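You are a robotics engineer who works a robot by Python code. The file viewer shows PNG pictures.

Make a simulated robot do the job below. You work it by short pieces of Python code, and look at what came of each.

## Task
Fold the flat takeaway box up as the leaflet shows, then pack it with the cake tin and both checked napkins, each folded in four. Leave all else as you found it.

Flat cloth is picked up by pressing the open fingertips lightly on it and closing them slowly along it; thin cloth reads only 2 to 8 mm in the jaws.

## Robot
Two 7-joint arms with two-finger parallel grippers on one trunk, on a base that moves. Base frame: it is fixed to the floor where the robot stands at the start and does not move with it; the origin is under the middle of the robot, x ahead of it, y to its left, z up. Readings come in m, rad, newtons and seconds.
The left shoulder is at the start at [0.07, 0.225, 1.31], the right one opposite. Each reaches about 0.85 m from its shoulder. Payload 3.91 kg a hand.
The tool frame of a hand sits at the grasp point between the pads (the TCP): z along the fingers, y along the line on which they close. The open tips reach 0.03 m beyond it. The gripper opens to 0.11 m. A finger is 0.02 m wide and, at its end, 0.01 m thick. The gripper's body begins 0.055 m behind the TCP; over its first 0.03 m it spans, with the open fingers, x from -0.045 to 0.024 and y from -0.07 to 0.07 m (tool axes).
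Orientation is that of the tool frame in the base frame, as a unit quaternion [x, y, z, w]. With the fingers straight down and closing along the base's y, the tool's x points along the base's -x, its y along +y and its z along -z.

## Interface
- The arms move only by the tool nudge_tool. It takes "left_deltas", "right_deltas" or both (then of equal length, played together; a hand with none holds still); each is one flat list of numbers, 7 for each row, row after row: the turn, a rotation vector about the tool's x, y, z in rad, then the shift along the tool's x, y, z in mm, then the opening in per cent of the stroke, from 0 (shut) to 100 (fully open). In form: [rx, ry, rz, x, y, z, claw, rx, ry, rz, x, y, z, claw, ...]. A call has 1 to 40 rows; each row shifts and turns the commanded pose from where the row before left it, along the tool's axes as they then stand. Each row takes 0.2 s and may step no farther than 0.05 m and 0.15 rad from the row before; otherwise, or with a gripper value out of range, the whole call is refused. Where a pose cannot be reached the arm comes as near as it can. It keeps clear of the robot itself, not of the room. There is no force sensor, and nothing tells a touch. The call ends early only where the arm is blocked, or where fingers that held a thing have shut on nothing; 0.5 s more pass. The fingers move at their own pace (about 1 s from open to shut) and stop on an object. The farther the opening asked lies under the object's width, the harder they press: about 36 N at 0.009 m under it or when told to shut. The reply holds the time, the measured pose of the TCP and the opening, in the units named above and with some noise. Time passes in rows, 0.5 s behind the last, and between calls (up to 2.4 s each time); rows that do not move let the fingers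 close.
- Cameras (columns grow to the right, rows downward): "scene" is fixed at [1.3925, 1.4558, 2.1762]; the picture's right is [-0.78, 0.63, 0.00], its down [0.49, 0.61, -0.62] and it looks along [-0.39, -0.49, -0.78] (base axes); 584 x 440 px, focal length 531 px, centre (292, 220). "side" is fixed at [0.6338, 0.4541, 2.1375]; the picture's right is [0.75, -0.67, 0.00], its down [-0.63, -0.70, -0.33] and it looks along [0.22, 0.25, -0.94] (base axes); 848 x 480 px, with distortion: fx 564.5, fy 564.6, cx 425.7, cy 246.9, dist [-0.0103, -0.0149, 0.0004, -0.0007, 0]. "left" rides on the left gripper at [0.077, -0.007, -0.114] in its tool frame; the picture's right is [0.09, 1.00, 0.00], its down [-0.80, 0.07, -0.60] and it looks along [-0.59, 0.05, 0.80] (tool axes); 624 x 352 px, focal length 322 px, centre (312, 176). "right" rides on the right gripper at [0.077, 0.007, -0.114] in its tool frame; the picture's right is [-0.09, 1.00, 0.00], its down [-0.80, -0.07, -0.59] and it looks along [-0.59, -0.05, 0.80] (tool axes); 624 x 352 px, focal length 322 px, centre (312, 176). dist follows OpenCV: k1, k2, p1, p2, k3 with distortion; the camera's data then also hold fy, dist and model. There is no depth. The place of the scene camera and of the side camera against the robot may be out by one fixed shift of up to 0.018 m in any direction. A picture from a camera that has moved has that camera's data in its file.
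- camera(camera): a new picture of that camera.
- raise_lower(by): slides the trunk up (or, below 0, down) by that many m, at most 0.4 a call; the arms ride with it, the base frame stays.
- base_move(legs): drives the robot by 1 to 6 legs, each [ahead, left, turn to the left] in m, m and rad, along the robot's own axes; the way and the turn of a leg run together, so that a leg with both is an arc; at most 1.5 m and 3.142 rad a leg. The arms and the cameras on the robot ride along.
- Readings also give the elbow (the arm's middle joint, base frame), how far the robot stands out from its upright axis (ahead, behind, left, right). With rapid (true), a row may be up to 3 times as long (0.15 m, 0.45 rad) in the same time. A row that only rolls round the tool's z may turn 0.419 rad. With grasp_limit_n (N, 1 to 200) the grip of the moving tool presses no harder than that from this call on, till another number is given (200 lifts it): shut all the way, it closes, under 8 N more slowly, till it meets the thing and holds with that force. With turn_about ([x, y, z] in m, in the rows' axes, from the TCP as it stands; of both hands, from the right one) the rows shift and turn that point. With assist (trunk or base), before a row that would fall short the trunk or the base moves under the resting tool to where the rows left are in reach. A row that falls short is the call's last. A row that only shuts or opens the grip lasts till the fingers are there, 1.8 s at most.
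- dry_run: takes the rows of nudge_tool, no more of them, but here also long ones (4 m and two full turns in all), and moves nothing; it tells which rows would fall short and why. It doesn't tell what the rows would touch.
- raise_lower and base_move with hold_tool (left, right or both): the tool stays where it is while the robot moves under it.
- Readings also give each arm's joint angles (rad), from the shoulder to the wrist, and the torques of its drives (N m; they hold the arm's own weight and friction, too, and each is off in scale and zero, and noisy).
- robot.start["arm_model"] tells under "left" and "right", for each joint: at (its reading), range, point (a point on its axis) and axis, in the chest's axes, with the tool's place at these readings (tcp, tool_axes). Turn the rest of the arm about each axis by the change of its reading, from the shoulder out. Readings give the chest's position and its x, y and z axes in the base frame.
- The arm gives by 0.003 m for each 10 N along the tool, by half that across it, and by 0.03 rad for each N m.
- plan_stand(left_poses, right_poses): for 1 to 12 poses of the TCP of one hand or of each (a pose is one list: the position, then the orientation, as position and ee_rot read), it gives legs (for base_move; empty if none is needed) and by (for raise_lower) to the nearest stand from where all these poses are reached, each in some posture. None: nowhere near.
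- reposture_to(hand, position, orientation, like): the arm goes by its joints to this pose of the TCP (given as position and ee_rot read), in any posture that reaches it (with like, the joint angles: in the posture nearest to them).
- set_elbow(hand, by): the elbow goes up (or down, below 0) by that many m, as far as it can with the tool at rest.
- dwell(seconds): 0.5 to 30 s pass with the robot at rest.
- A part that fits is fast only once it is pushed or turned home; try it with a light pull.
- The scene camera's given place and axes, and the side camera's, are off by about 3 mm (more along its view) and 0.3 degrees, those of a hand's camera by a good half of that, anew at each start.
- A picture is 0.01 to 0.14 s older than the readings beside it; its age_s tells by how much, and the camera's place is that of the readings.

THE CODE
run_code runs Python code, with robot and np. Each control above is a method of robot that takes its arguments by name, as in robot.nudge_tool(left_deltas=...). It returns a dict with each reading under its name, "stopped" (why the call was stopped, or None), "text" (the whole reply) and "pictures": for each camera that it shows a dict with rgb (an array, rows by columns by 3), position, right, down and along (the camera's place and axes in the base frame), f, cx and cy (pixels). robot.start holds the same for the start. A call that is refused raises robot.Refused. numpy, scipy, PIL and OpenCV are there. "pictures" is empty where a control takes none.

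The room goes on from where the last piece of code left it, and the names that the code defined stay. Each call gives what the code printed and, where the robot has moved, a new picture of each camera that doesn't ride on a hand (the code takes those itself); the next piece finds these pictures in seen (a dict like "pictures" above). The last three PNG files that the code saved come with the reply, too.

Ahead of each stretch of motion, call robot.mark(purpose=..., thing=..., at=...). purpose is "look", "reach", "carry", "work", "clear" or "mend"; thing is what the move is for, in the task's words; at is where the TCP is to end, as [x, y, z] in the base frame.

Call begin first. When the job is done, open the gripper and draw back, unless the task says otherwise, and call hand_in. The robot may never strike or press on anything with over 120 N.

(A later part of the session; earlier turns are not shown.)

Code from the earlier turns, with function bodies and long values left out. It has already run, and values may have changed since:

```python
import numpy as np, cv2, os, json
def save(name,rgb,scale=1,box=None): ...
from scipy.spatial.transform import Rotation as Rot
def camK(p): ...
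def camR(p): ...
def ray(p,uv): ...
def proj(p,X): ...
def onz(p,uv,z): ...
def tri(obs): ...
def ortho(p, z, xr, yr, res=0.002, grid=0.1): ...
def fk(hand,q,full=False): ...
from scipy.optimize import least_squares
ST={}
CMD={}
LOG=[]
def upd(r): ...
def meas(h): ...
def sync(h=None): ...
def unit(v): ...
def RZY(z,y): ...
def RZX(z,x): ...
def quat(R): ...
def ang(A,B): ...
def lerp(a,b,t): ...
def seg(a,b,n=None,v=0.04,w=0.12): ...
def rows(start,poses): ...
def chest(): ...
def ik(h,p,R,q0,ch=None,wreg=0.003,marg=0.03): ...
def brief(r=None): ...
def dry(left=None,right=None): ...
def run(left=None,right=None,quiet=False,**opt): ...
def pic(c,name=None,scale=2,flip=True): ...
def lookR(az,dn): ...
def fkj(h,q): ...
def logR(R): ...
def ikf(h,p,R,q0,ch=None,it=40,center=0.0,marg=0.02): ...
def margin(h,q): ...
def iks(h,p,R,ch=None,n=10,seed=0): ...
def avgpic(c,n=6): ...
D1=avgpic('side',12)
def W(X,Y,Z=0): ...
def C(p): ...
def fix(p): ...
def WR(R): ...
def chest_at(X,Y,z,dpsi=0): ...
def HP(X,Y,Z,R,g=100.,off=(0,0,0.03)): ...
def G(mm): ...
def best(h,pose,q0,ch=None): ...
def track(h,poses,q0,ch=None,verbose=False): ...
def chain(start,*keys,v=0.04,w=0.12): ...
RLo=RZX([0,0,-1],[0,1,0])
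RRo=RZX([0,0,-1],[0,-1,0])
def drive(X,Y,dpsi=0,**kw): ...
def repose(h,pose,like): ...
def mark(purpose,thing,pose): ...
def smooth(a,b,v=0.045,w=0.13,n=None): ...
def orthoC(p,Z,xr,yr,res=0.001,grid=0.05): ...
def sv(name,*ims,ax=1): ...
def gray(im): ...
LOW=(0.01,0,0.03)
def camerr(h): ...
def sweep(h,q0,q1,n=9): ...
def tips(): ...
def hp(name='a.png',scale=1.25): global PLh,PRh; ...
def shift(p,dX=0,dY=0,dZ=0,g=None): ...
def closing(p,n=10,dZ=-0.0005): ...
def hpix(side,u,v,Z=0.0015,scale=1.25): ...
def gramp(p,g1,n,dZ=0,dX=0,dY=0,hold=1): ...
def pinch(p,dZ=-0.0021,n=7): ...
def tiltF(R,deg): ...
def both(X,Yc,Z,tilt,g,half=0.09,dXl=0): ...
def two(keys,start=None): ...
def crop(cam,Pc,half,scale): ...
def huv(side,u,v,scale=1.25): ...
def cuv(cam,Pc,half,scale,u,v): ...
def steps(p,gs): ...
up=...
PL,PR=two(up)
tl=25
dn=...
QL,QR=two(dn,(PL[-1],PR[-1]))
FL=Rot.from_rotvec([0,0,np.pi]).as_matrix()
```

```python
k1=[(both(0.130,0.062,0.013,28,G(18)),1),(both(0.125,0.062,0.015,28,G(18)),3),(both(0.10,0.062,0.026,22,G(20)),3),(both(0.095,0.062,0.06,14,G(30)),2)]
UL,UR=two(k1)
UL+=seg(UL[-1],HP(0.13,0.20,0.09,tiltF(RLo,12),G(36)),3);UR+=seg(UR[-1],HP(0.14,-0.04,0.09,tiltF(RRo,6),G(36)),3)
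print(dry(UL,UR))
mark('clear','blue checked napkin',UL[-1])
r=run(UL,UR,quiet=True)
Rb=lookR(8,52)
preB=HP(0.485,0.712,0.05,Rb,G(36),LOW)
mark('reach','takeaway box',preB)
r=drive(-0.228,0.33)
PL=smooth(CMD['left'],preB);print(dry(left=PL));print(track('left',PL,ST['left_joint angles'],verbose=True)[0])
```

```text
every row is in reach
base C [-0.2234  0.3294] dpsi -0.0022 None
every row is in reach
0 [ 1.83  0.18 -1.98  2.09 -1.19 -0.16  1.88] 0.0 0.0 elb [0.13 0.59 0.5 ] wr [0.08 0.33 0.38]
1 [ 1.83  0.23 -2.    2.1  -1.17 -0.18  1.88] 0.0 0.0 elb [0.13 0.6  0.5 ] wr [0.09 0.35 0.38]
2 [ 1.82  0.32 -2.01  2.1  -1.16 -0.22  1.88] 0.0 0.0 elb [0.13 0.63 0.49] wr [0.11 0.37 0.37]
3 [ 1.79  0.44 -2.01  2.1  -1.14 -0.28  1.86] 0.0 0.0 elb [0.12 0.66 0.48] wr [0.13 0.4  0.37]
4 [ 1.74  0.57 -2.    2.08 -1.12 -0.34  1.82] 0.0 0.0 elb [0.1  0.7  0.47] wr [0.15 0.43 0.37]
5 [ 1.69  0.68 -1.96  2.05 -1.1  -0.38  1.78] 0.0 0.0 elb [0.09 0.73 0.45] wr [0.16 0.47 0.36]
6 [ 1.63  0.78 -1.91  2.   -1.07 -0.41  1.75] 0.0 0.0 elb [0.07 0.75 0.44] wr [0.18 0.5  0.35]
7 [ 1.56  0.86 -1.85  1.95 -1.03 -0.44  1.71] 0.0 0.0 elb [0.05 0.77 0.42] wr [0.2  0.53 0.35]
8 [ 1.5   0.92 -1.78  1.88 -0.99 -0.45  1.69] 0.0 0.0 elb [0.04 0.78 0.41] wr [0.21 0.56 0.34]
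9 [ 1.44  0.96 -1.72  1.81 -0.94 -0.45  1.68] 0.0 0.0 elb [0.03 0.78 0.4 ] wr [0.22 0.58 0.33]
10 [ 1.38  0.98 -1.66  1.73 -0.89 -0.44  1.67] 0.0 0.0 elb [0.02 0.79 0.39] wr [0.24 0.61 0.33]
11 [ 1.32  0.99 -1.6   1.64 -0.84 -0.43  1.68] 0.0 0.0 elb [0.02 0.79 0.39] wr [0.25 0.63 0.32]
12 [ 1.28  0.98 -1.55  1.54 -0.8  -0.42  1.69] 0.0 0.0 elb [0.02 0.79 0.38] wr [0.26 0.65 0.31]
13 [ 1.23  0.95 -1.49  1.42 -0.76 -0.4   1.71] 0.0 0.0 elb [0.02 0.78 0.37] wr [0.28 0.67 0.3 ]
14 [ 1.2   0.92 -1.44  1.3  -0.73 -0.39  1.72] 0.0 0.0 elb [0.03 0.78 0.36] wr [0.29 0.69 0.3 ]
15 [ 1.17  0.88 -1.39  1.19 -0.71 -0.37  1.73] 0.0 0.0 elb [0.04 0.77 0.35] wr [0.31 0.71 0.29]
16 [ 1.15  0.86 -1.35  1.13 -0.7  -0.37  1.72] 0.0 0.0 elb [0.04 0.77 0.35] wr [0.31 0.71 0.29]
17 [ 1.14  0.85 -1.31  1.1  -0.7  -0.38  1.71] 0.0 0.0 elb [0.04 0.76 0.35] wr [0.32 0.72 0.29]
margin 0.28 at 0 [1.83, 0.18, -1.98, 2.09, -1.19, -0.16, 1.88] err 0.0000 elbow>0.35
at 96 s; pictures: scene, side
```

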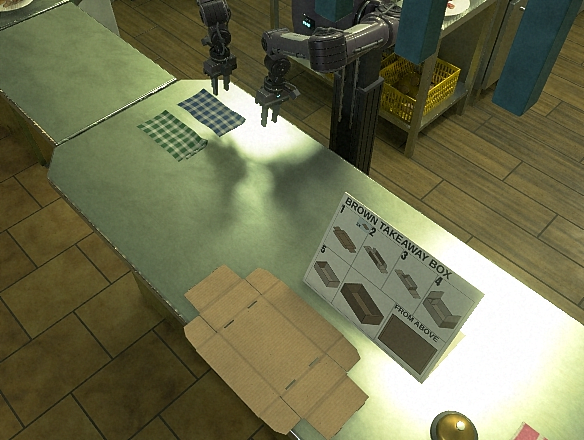

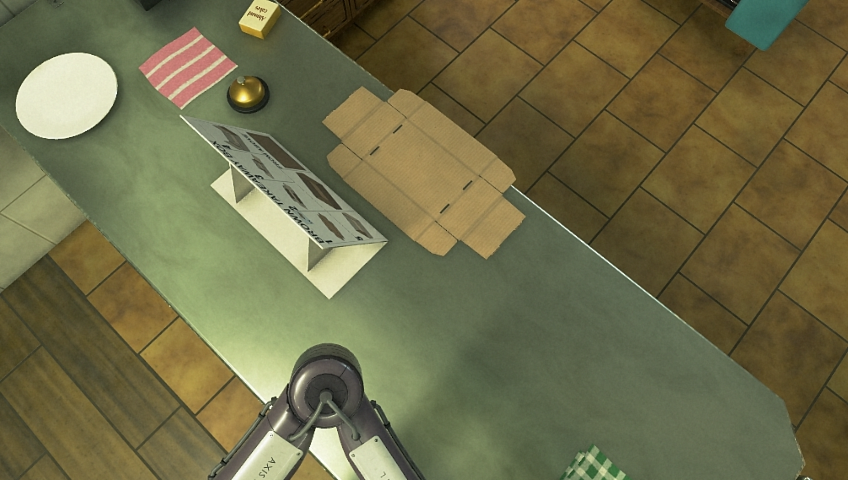

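```python
preB=HP(0.49,0.705,0.045,Rb,G(36),LOW)
r=run(left=smooth(CMD['left'],preB));print(C(ST['left_elbow']))
L2=pic('left','a.png',2)
sv('b.png',orthoC(L2,0.002,(0.44,0.8),(0.58,0.95),0.0005,0.05))
```

```text
left [0.9132 0.7441 0.9551] err [ 0.  -1.4  0.3] ang 0.005 gap 0.037 q [1.515, 0.796, -2.002, 1.148, -0.552, -0.195, 2.091] tq [13.76, -0.17, 6.09, -0.86, 1.24, -0.43, 0.11]
right [0.6299 0.1036 1.0005] err [-0.1  0.4  0.1] ang 0.000 gap 0.0372 q [1.665, 1.148, -1.857, 2.286, -1.347, -0.199, 1.121] tq [12.33, -2.37, 7.89, -0.14, -0.13, -0.28, -0.1]
t 100.7 base [0.2486, 0.3068, 0.092] chest z 1.3101 out [0.73, 0.26, 0.5, 0.56]
[0.0664504  0.75610207 0.409     ]
at 101 s; pictures: scene, side, a.png, b.png
```

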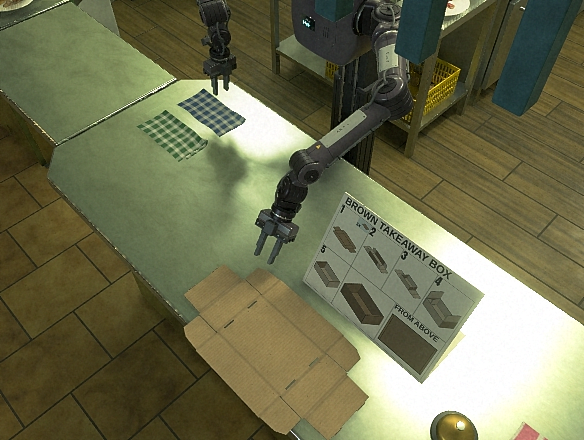

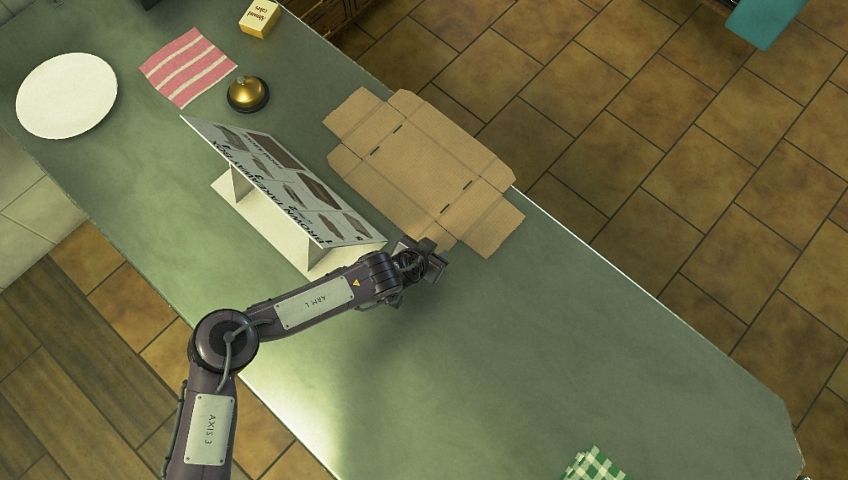

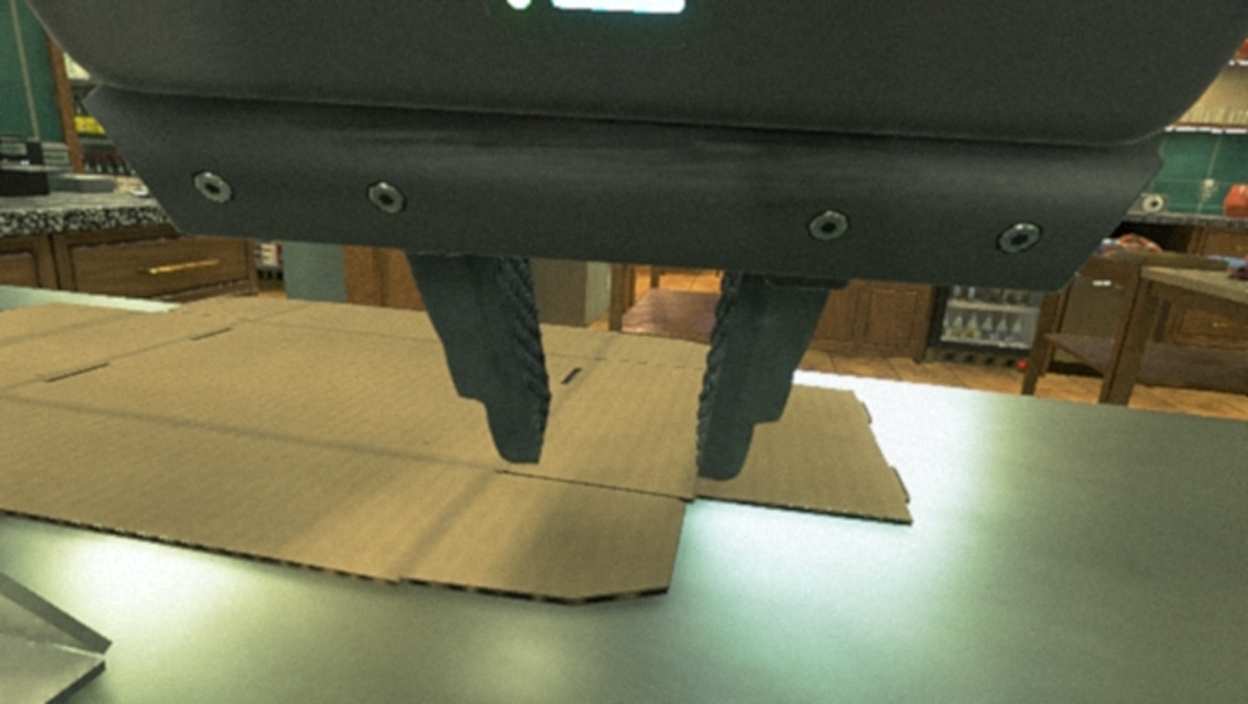

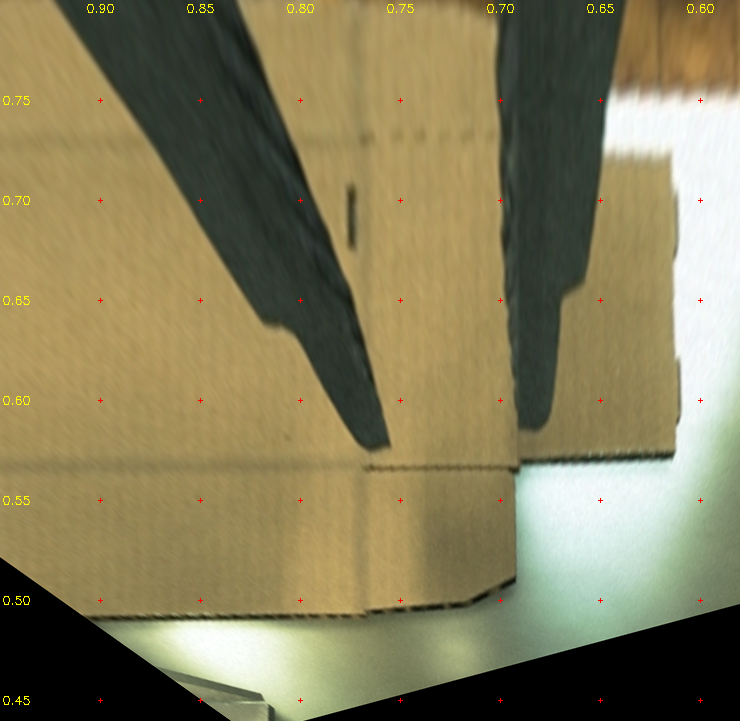

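```python
a=HP(0.524,0.727,0.012,Rb,G(36),LOW);b=HP(0.528,0.728,-0.001,Rb,G(36),LOW)
r=run(left=seg(CMD['left'],a,3)+seg(a,b,3),quiet=True);tips()
c=HP(0.522,0.60,-0.001,Rb,G(36),LOW)
mark('carry','takeaway box',HP(0.12,0.343,0,Rb,G(36),LOW))
r=run(left=smooth(b,c,v=0.025));tips()
Dx=fix(pic('side'));Sx=fix(pic('scene'))
sv('b.png',orthoC(Sx,0.002,(0.0,0.82),(0.1,1.2),0.001,0.05))
L2=pic('left','a.png',2)
```

```text
left tipC [535.5 727.6   8.9] cmd [535.8 729.1   5.2] rot err [ 0.    -0.003 -0.001] gap 0.037
right tipC [139.2  90.3  90.8] cmd [140.2  90.6  90.6] rot err [0. 0. 0.] gap 0.0372
left [0.9553 0.6436 0.9124] err [ 0.4 -0.4  3.6] ang 0.014 gap 0.0375 q [1.403, 0.483, -1.988, 0.923, -0.55, -0.257, 2.201] tq [11.55, -2.37, 4.72, -0.11, 0.66, 0.8, 0.13]
right [0.6296 0.1029 1.0003] err [-0.4 -0.3 -0.1] ang 0.000 gap 0.0372 q [1.665, 1.147, -1.857, 2.286, -1.349, -0.197, 1.121] tq [12.99, -1.19, 8.07, 0.2, -0.14, -0.38, -0.12]
t 104.2 base [0.2486, 0.3067, 0.092] chest z 1.3094 out [0.77, 0.26, 0.42, 0.56]
left tipC [530.3 601.    8.9] cmd [529.8 601.1   5.2] rot err [ 0.012 -0.007  0.003] gap 0.0375
right tipC [139.8  90.4  90.5] cmd [140.2  90.6  90.6] rot err [0. 0. 0.] gap 0.0372
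at 104 s; pictures: scene, side, b.png, a.png
```

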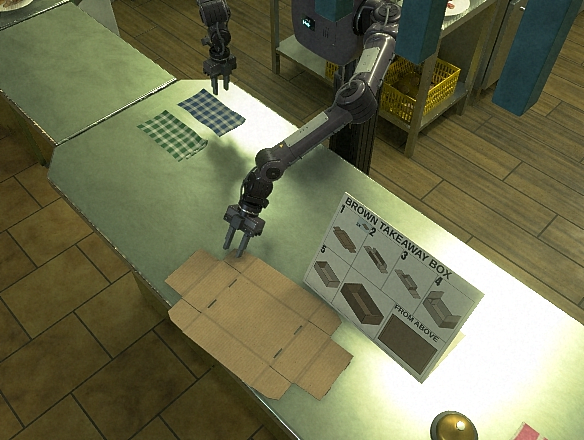

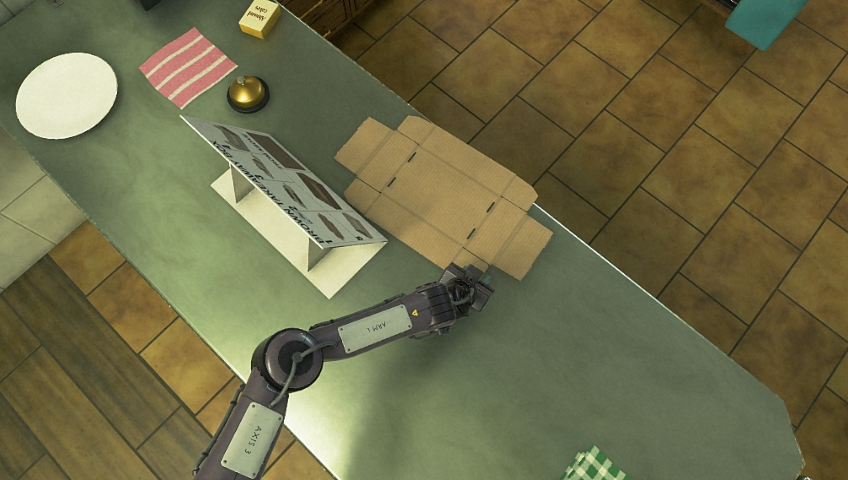

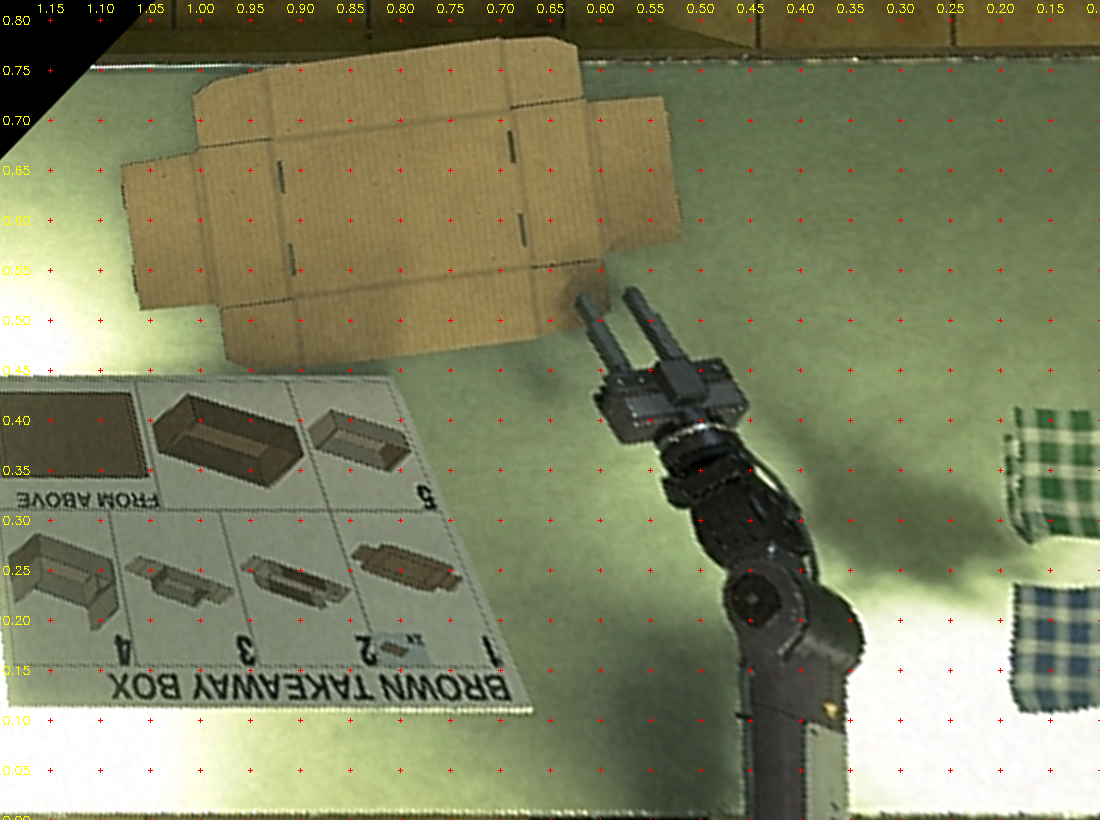

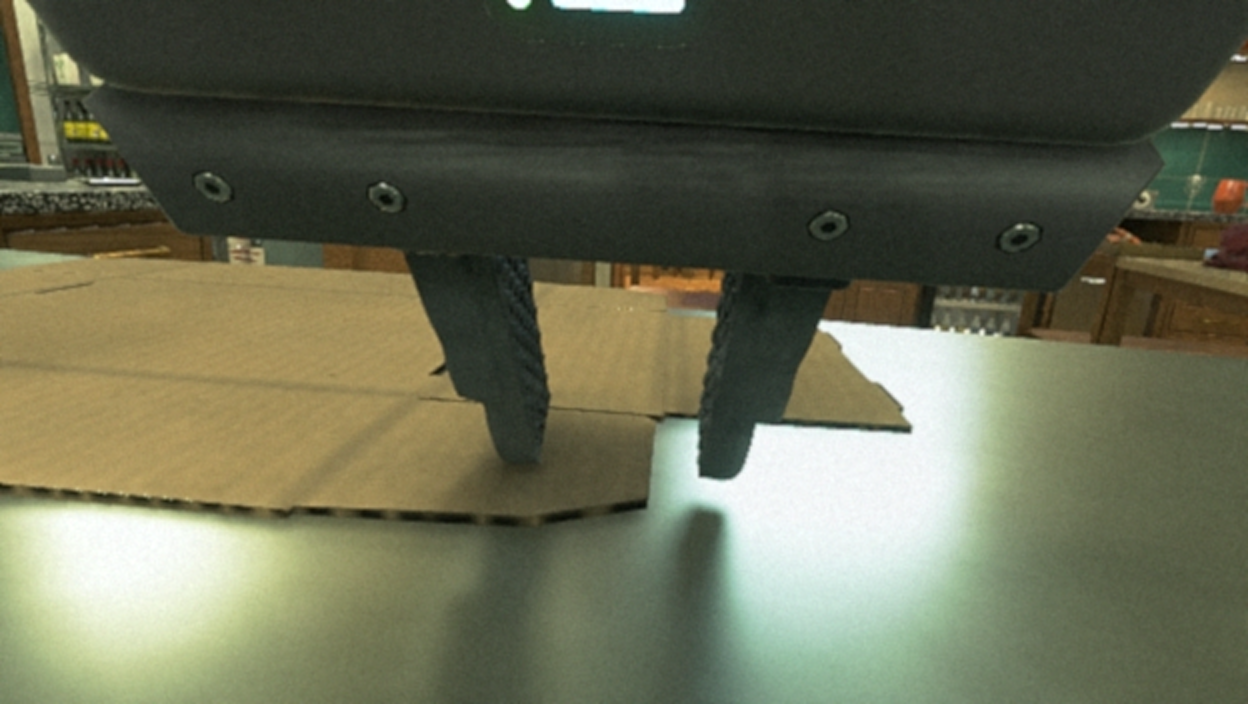

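```python
def Rz(a): return Rot.from_rotvec([0,0,a]).as_matrix()
BX={}
def B2C(u,v,z=0):
    c=Rz(BX['yaw'])@np.array([v,u,0.]);return np.array([BX['X']+c[0],BX['Y']+c[1],z])
TEMPL=orthoC(fix(D1),0.0025,(0.635-0.17,0.635+0.17),(0.883-0.29,0.883+0.29),0.001,0)
def findbox(cam,X,Y,yaw,show=None):
    "fit the flat blank's pose in a fixed camera by its outline"
    im=orthoC(cam,0.0025,(X-0.25,X+0.25),(Y-0.36,Y+0.36),0.001,0).astype(np.float32)
    f=lambda a:cv2.GaussianBlur(np.clip((a[...,0]-a[...,1])/(a.sum(2)+30)*30,0,1),(0,0),1.5)
    A=f(im);T=f(TEMPL.astype(np.float32));T[:55]=0
    m=np.zeros(T.shape,np.uint8);m[60:]=1;m[-8:]=0
    ys,xs=np.nonzero(m[::2,::2]);ys*=2;xs*=2;v=0.17-ys*0.001;u=0.29-xs*0.001;tv=T[ys,xs]
    def cost(p):
        a=np.radians(p[2]-0.4);cx=p[0]+1000*(np.cos(a)*v-np.sin(a)*u);cy=p[1]+1000*(np.sin(a)*v+np.cos(a)*u)
        from scipy.ndimage import map_coordinates
        return map_coordinates(A,[250-cx,360-cy],order=1)-tv
    o=least_squares(cost,[0,0,np.degrees(yaw)],loss='soft_l1',f_scale=0.2,diff_step=None,x_scale=[1,1,.3])
    BX.update(X=X+o.x[0]/1000,Y=Y+o.x[1]/1000,yaw=np.radians(o.x[2]));print('box',round(BX['X'],4),round(BX['Y'],4),'yaw deg',round(o.x[2],2))
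findbox(Dx,0.62,0.795,0.11);findbox(Sx,0.62,0.795,0.11)
for dn in (50,46,42):
    c=B2C(-0.115,-0.06);p=HP(c[0],c[1],0.001,lookR(np.degrees(BX['yaw']),dn),100,LOW)
    print(c,dn,best('left',p,ST['left_joint angles']),dry(left=seg(CMD['left'],p)))
```

```text
box 0.616 0.7988 yaw deg 7.13
box 0.6187 0.7991 yaw deg 7.24
[0.57369653 0.67741904 0.        ] 50 (array([ 1.24726397,  0.19056633, -2.45184701,  0.13814416, -0.29117929,
        0.34180498,  2.44449136]), np.float64(1.4304944627285075e-05), np.float64(3.289575235507586e-05)) every row is in reach
[0.57369653 0.67741904 0.        ] 46 (array([ 1.162948  ,  0.35060985, -1.38887095,  0.32885198, -0.44170306,
       -0.1377335 ,  1.49876442]), np.float64(1.2292790411974098e-05), np.float64(2.8810436843895676e-05)) every row is in reach
[0.57369653 0.67741904 0.        ] 42 (array([ 1.10370925,  0.440508  , -1.35214087,  0.50171466, -0.34450201,
       -0.21106422,  1.48982435]), np.float64(3.7842379571522983e-06), np.float64(3.372535323335617e-06)) every row is in reach
at 104 s; pictures: scene, side
```

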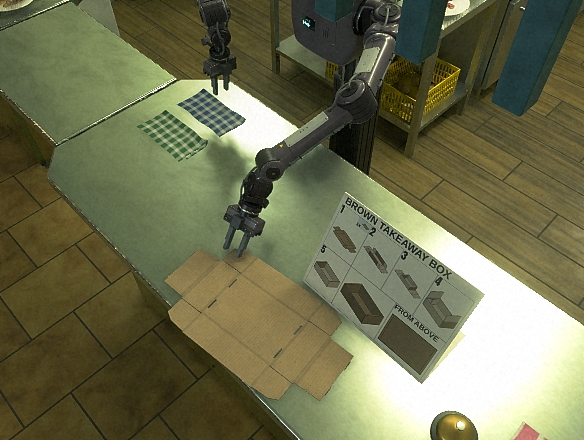

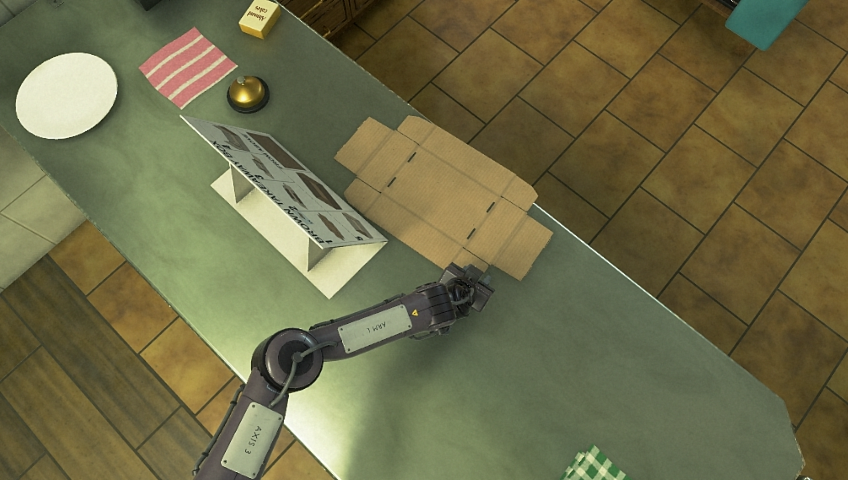

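```python
c=B2C(-0.103,-0.06);yw=np.degrees(BX['yaw'])
up=HP(0.523,0.605,0.014,lookR(8,51),G(50),LOW)
a=HP(c[0]-0.008,c[1]-0.008,0.014,lookR(yw,44),100,LOW);a2=HP(c[0],c[1],0.008,lookR(yw,43),100,LOW);b=HP(c[0],c[1],0.0005,lookR(yw,43),100,LOW)
mark('mend','takeaway box',b)
P=seg(CMD['left'],up,2)+seg(up,a,4)+seg(a,a2,2)+seg(a2,b,2)
r=run(left=P,quiet=True);tips()
def slide(h,A,B,v=0.035,g=100,Z=0.0005):
    "A,B: X,Y,az,pitch of the low edge"
    A=np.array(A,float);B=np.array(B,float);n=int(np.ceil(1.25*np.linalg.norm((B-A)[:2])/v))+1
    t=(np.arange(n)+0.5)/n;wt=np.minimum(1,np.minimum(t,1-t)/0.2);cc=np.cumsum(wt)/wt.sum()
    return [HP(x[0],x[1],Z,lookR(x[2],x[3]),g,LOW) for x in (A+(B-A)*k for k in cc)]
A=(c[0],c[1],yw,43);B=(c[0]-0.005,c[1]-0.13,1,45)
P=slide('left',A,B);print(dry(left=P))
mark('carry','takeaway box',HP(0.15,0.39,0,Rb,100,LOW))
r=run(left=P);tips()
Dx=fix(pic('side'));Sx=fix(pic('scene'))
findbox(Sx,0.625,0.68,0.04)
sv('b.png',orthoC(Sx,0.002,(0.0,0.82),(0.1,1.2),0.001,0.05))
L2=pic('left','a.png',2)
```

```text
left tipC [580.3 688.9  10.2] cmd [579.  690.2   7.8] rot err [-0.    -0.003 -0.004] gap 0.11
right tipC [139.7  90.5  90.8] cmd [140.2  90.6  90.6] rot err [0. 0. 0.] gap 0.0372
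every row is in reach
left [1.     0.6082 0.9102] err [ 0.  -0.4  1.4] ang 0.016 gap 0.11 q [1.332, 0.347, -1.976, 0.723, -0.38, -0.206, 2.056] tq [13.5, -2.23, 4.03, -0.48, 1.23, 0.43, 0.19]
right [0.6297 0.103  1.0005] err [-0.3 -0.2  0.1] ang 0.000 gap 0.0372 q [1.667, 1.148, -1.855, 2.288, -1.351, -0.195, 1.122] tq [12.36, -1.47, 8.0, 0.35, -0.08, -0.33, -0.12]
t 108.1 base [0.2486, 0.3068, 0.092] chest z 1.3087 out [0.81, 0.26, 0.38, 0.56]
left tipC [574.3 559.4   9.1] cmd [574.3 559.4   7.6] rot err [ 0.015 -0.005  0.003] gap 0.11
right tipC [139.9  90.5  90.7] cmd [140.2  90.6  90.6] rot err [0. 0. 0.] gap 0.0372
box 0.617 0.7862 yaw deg 7.68
at 108 s; pictures: scene, side, b.png, a.png
```

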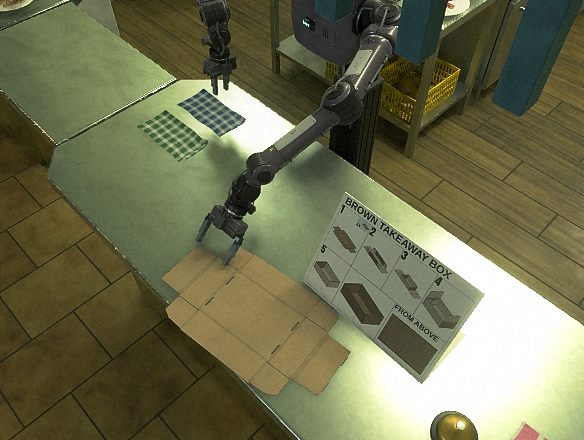

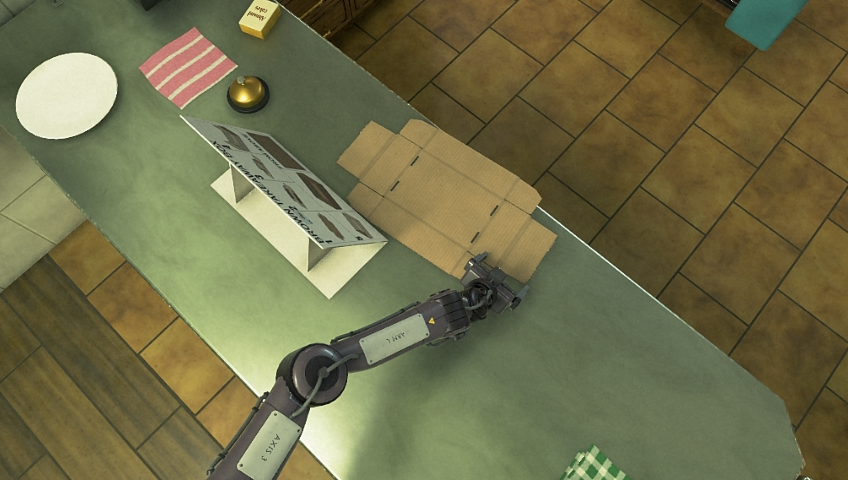

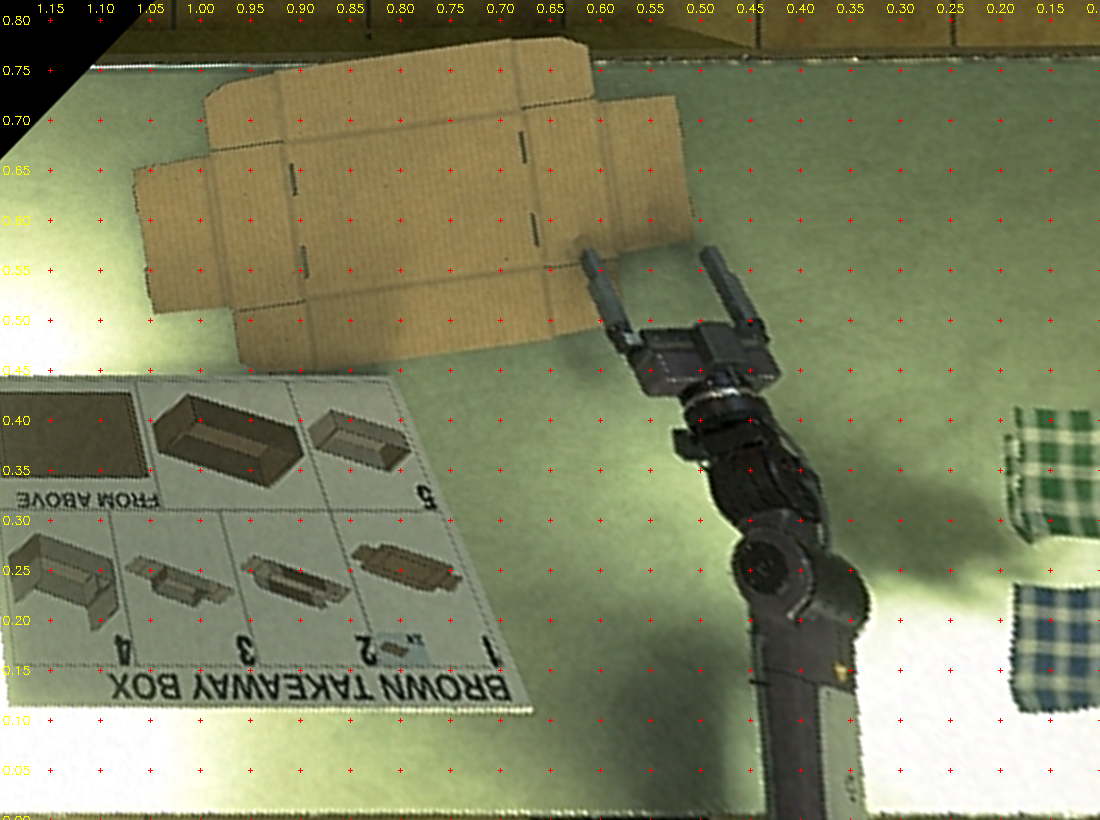

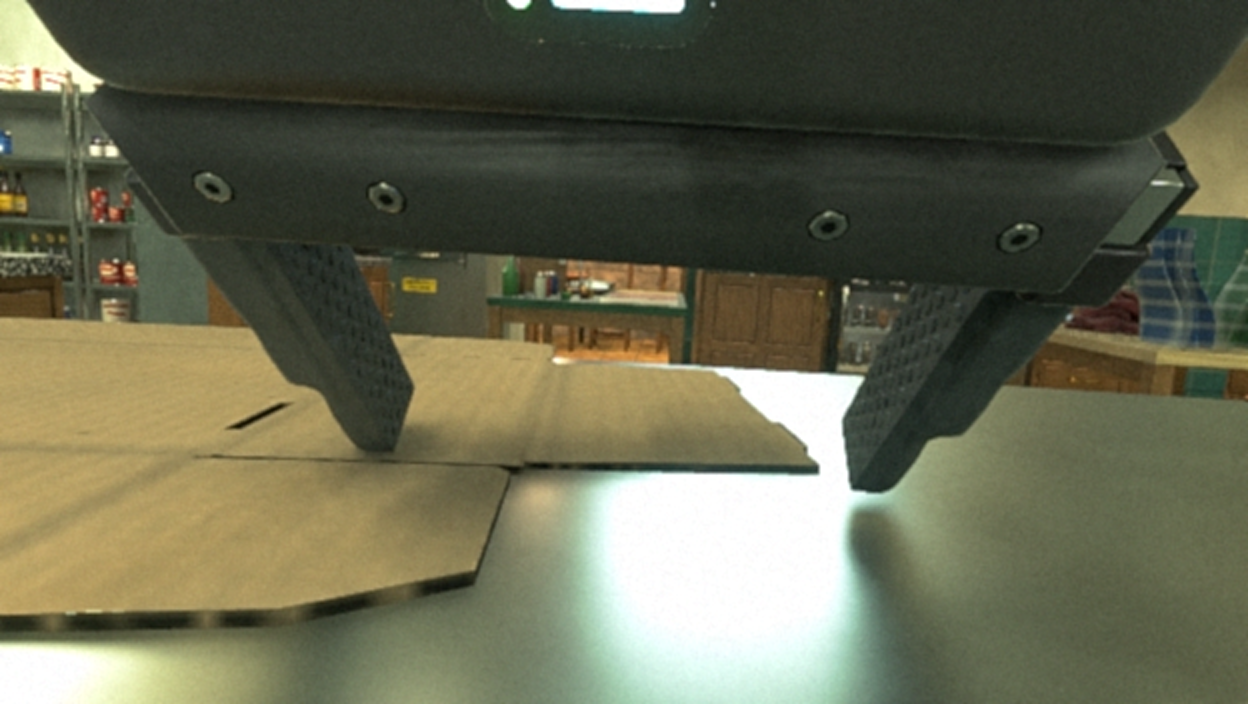

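```python
Dx=fix(avgpic('side',6));Sx=fix(avgpic('scene',6))
sv('a.png',orthoC(Dx,0.0025,(0.38,0.56),(0.76,1.1),0.0003,0.05),orthoC(Sx,0.0025,(0.38,0.56),(0.76,1.1),0.0003,0.05),ax=0)
save('b.png',L2['rgb'][::-1,::-1][150:330,0:470],3.3)
print(LOG[-1])
```

```text
time_s: 108.1
left_position: [1.0, 0.6082, 0.9102]
left_ee_rot: [-0.05, 0.921, 0.029, 0.384]
left_finger_gap: 0.11
left_joint angles: [1.332, 0.347, -1.976, 0.723, -0.38, -0.206, 2.056]
left_joint torques: [13.5, -2.23, 4.03, -0.48, 1.23, 0.43, 0.19]
left_elbow: [0.564, 0.648, 1.233]
right_position: [0.6297, 0.103, 1.0005]
right_ee_rot: [0.737, -0.674, 0.035, -0.037]
right_finger_gap: 0.0372
right_joint angles: [1.667, 1.148, -1.855, 2.288, -1.351, -0.195, 1.122]
right_joint torques: [12.36, -1.47, 8.0, 0.35, -0.08, -0.33, -0.12]
right_elbow: [0.501, -0.162, 1.317]
left joints allow a turn about the tool's z of: [5.585, -3.84]
trunk travel left (down, up): [-0.804, 0.136]
robot x, y, heading: [0.2486, 0.3068, 0.092]
stands out: [0.81, 0.26, 0.38, 0.56]
chest position: [0.2509, 0.3068, 1.3087]
chest axes: [[0.9957, 0.0924, -0.0038], [-0.0924, 0.9957, 0.0005], [0.0039, -0.0002, 1.0]]
at 108 s; pictures: a.png, b.png
```

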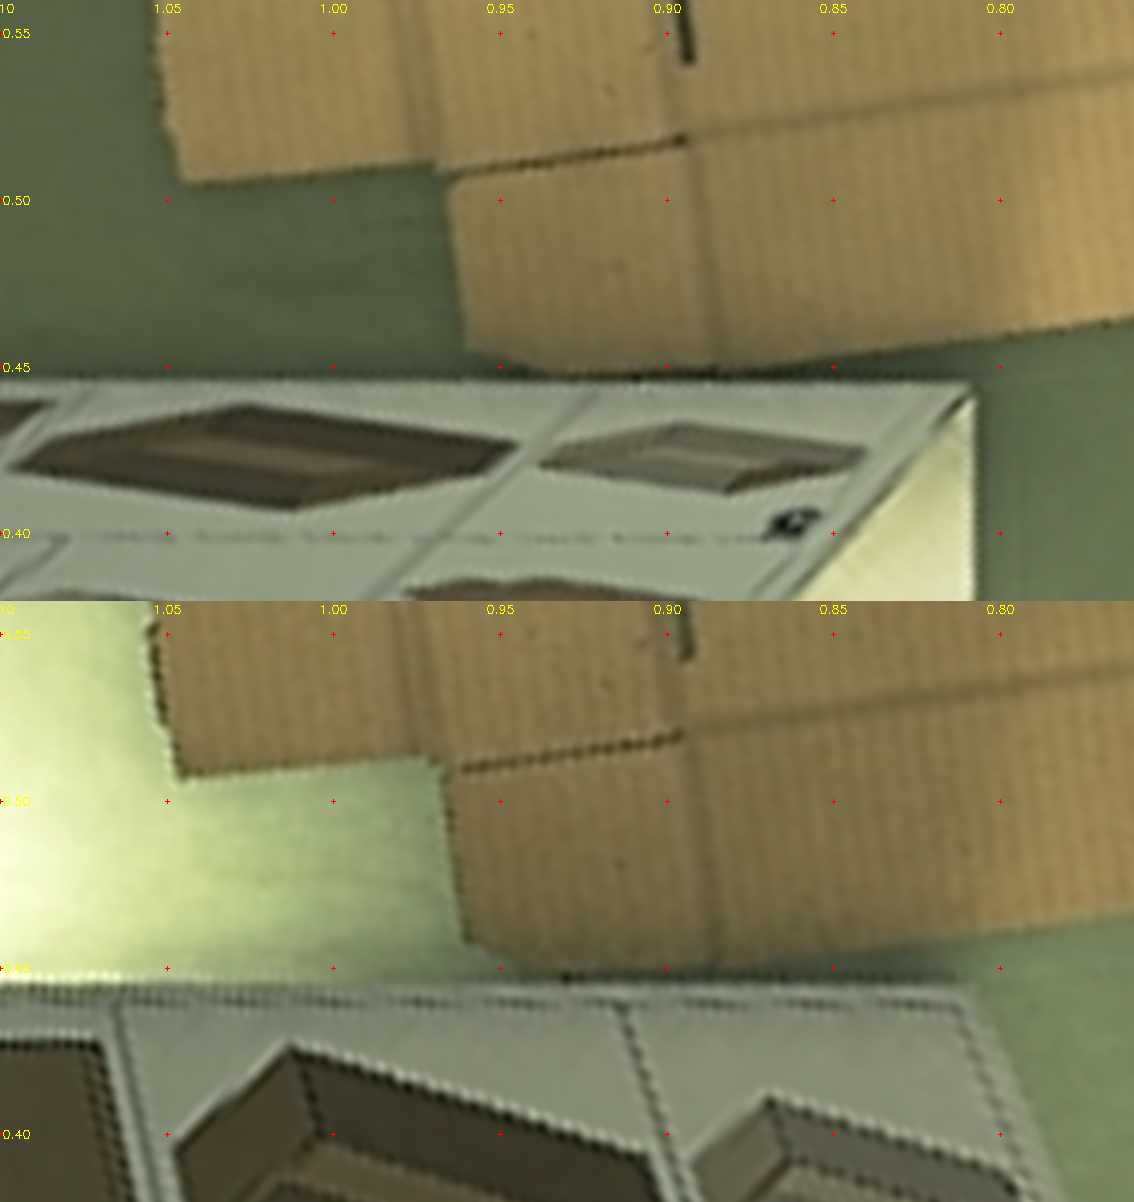

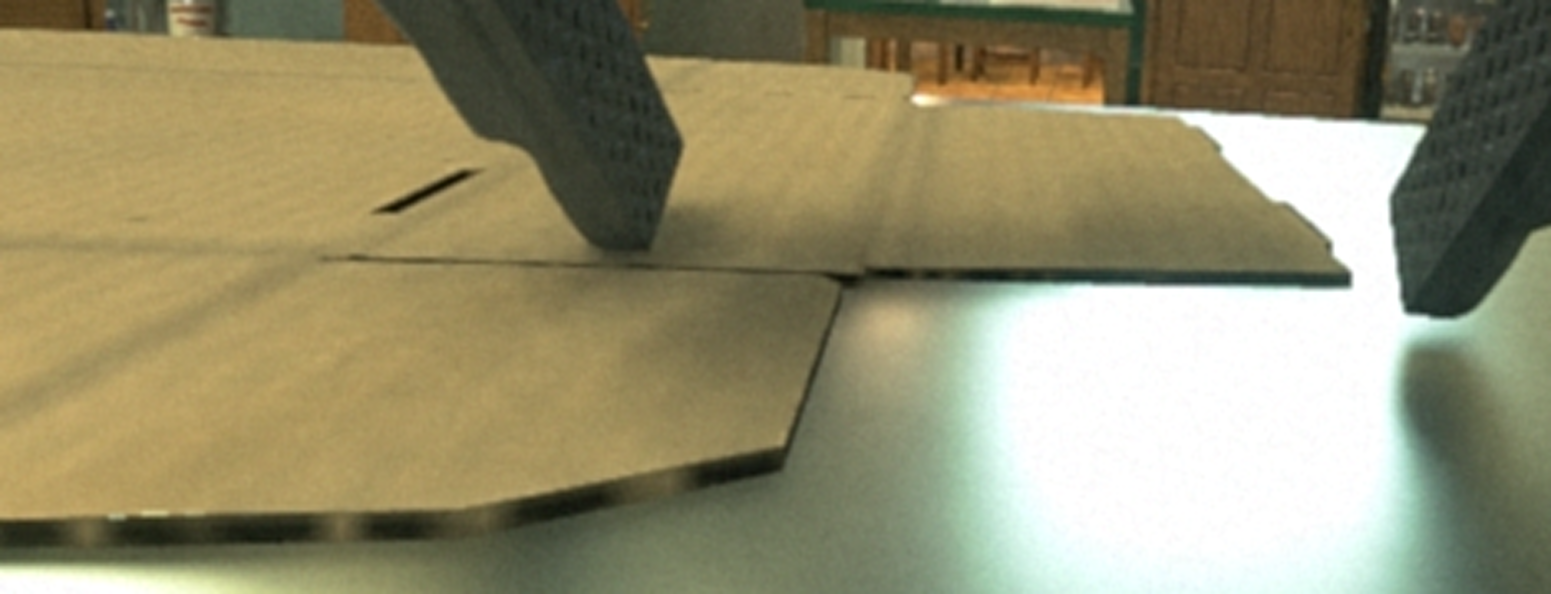

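```python
findbox(Sx,0.617,0.786,0.134)
c=B2C(-0.10,-0.056);yw=np.degrees(BX['yaw']);print(c)
up=HP(0.568,0.568,0.014,lookR(1,45),100,LOW)
a=HP(c[0]-0.002,c[1]-0.008,0.014,lookR(yw,43),100,LOW);a2=HP(c[0],c[1],0.007,lookR(yw,42),100,LOW);b=HP(c[0],c[1],-0.0035,lookR(yw,42),100,LOW)
mark('mend','takeaway box',b)
P=seg(CMD['left'],up,2)+seg(up,a,4)+seg(a,a2,2)+seg(a2,b,3)
print(dry(left=P))
r=run(left=P);tips()
A=(c[0],c[1],yw,42);B=(c[0],c[1]-0.05,yw-2.5,43)
P=slide('left',A,B,v=0.012,Z=-0.0035)
mark('carry','takeaway box',HP(0.15,0.39,0,Rb,100,LOW))
r=run(left=P);tips()
Dx=fix(pic('side'));Sx=fix(pic('scene'))
findbox(Sx,0.62,0.76,0.11)
L2=pic('left','a.png',2)
```

```text
box 0.617 0.7868 yaw deg 7.65
[0.57481072 0.68022006 0.        ]
every row is in reach
left [0.9966 0.7265 0.9101] err [ 1.6 -1.3  6.1] ang 0.013 gap 0.11 q [1.29, 0.442, -2.011, 0.581, -0.265, -0.098, 2.07] tq [10.72, -0.12, 2.88, -0.97, -0.25, 0.43, 0.09]
right [0.6289 0.1025 1.0007] err [-1.1 -0.7  0.3] ang 0.002 gap 0.0372 q [1.667, 1.148, -1.855, 2.288, -1.351, -0.195, 1.122] tq [12.11, -2.68, 7.96, -0.21, -0.02, -0.33, -0.2]
t 110.5 base [0.2486, 0.3068, 0.092] chest z 1.309 out [0.82, 0.26, 0.42, 0.56]
left tipC [583.1 679.7  10.3] cmd [581.4 681.1   3.9] rot err [ 0.002 -0.013  0.001] gap 0.11
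right tipC [139.1  90.1  90.9] cmd [140.2  90.6  90.6] rot err [ 0.001 -0.001  0.   ] gap 0.0372
left [1.002  0.6771 0.9102] err [ 1.9 -1.6  5.9] ang 0.016 gap 0.11 q [1.3, 0.403, -1.979, 0.639, -0.304, -0.155, 2.054] tq [10.61, -0.39, 2.97, -0.8, -0.49, 0.42, 0.07]
right [0.6295 0.1024 1.0004] err [-0.5 -0.8  0. ] ang 0.002 gap 0.0372 q [1.667, 1.147, -1.855, 2.286, -1.351, -0.195, 1.121] tq [12.63, -1.42, 8.28, 0.1, -0.06, -0.36, -0.11]
t 112.1 base [0.2486, 0.3068, 0.092] chest z 1.3088 out [0.82, 0.26, 0.4, 0.56]
left tipC [583.7 629.2  10.1] cmd [581.6 630.8   3.8] rot err [ 0.003 -0.015  0.005] gap 0.11
right tipC [139.7  89.9  90.6] cmd [140.2  90.6  90.6] rot err [ 0.001 -0.001  0.   ] gap 0.0372
box 0.6169 0.7861 yaw deg 7.63
at 112 s; pictures: scene, side, a.png
```

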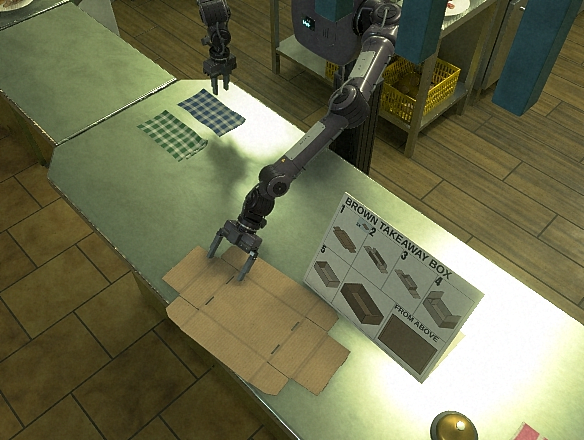

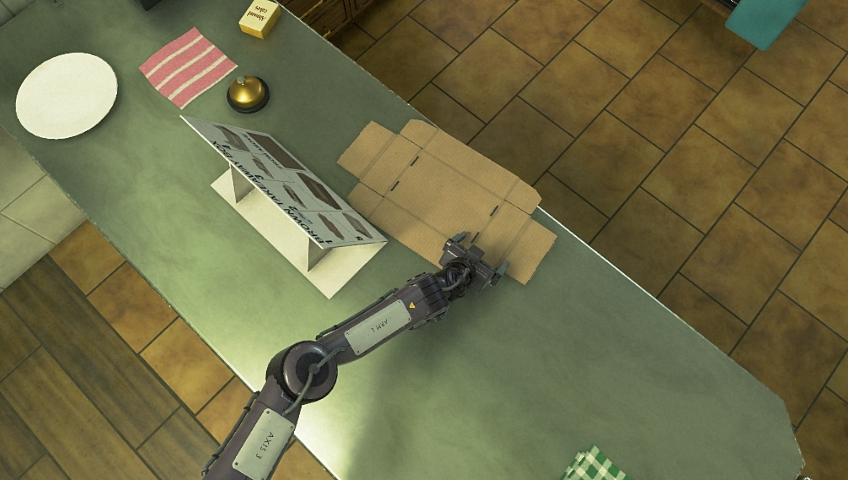

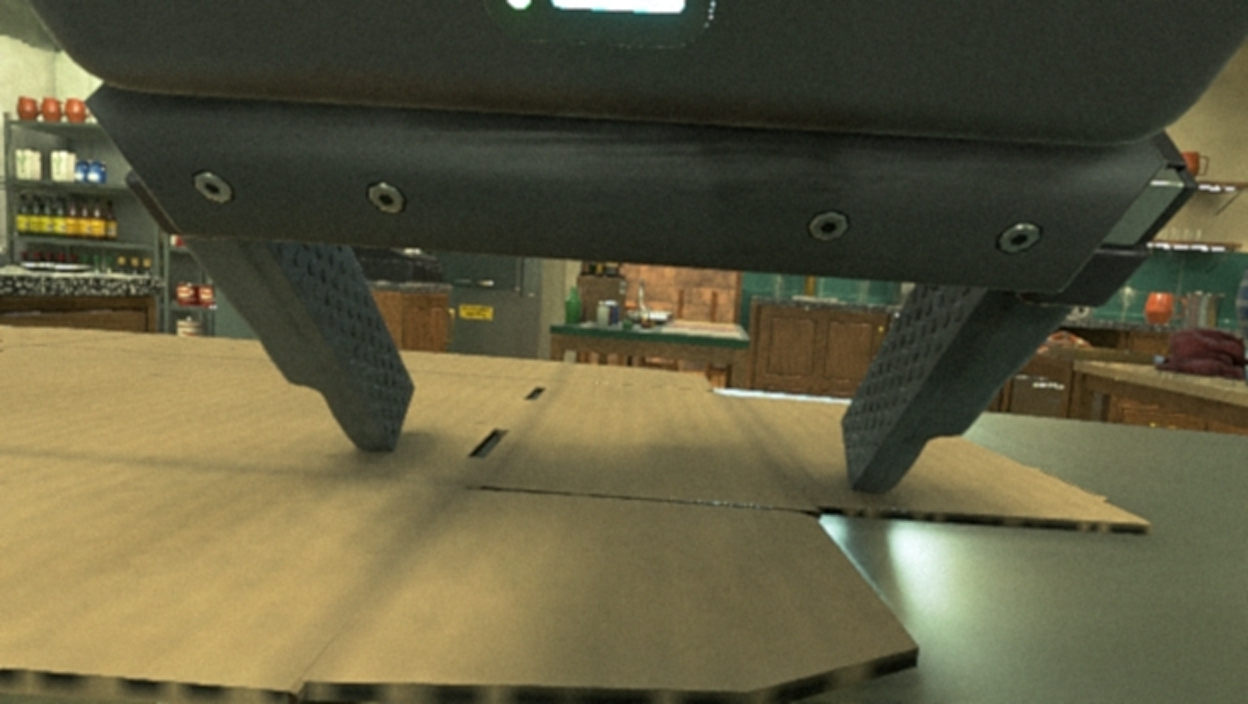

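```python
def padpose(X,Y,Z,az,dn,gap=30,roll=1.7):
    "left-side finger's pad corner at X,Y,Z; the other finger a hair lower"
    a=np.radians(az);R=Rot.from_rotvec(np.radians(roll)*np.array([np.cos(a),np.sin(a),0])).as_matrix()@lookR(az,dn)
    return HP(X,Y,Z,R,G(gap),(0.01,gap/2000,0.03))
c=B2C(-0.255,-0.054);print(c)
up=HP(0.57,0.622,0.014,lookR(5,43),G(90),LOW)
a=padpose(c[0]-0.004,c[1]+0.006,0.014,4,40);a2=padpose(c[0],c[1],0.007,4,40);b=padpose(c[0],c[1],-0.002,4,40)
P=seg(CMD['left'],up,2)+seg(up,a,5)+seg(a,a2,2)+seg(a2,b,2)
print(dry(left=P),best('left',b,ST['left_joint angles']))
mark('mend','takeaway box',b)
r=run(left=P);tips()
L2=pic('left','a.png',2)
```

```text
[0.59722178 0.52621211 0.        ]
every row is in reach (array([ 1.05158498,  0.00812551, -0.80429323,  0.21427069, -0.09233456,
       -0.38573099,  0.85031129]), np.float64(3.945766825227231e-06), np.float64(4.1568067446667865e-06))
left [1.037  0.5587 0.9087] err [ 3.7 -3.1  4.2] ang 0.011 gap 0.0305 q [1.211, 0.007, -1.939, 0.225, -0.337, -0.164, 2.011] tq [11.49, -1.09, 1.73, -0.72, -0.3, 0.34, 0.12]
right [0.6293 0.102  1.0003] err [-0.7 -1.2 -0.1] ang 0.002 gap 0.0372 q [1.667, 1.147, -1.855, 2.286, -1.351, -0.195, 1.122] tq [11.9, -2.36, 7.8, -0.23, -0.04, -0.32, -0.19]
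t 114.8 base [0.2486, 0.3067, 0.092] chest z 1.3088 out [0.84, 0.26, 0.29, 0.56]
left tipC [608.3 508.2   9.6] cmd [604.7 511.5   5.2] rot err [ 0.006 -0.009  0.001] gap 0.0305
right tipC [139.4  89.5  90.5] cmd [140.2  90.6  90.6] rot err [ 0.001 -0.001  0.   ] gap 0.0372
at 115 s; pictures: scene, side, a.png
```

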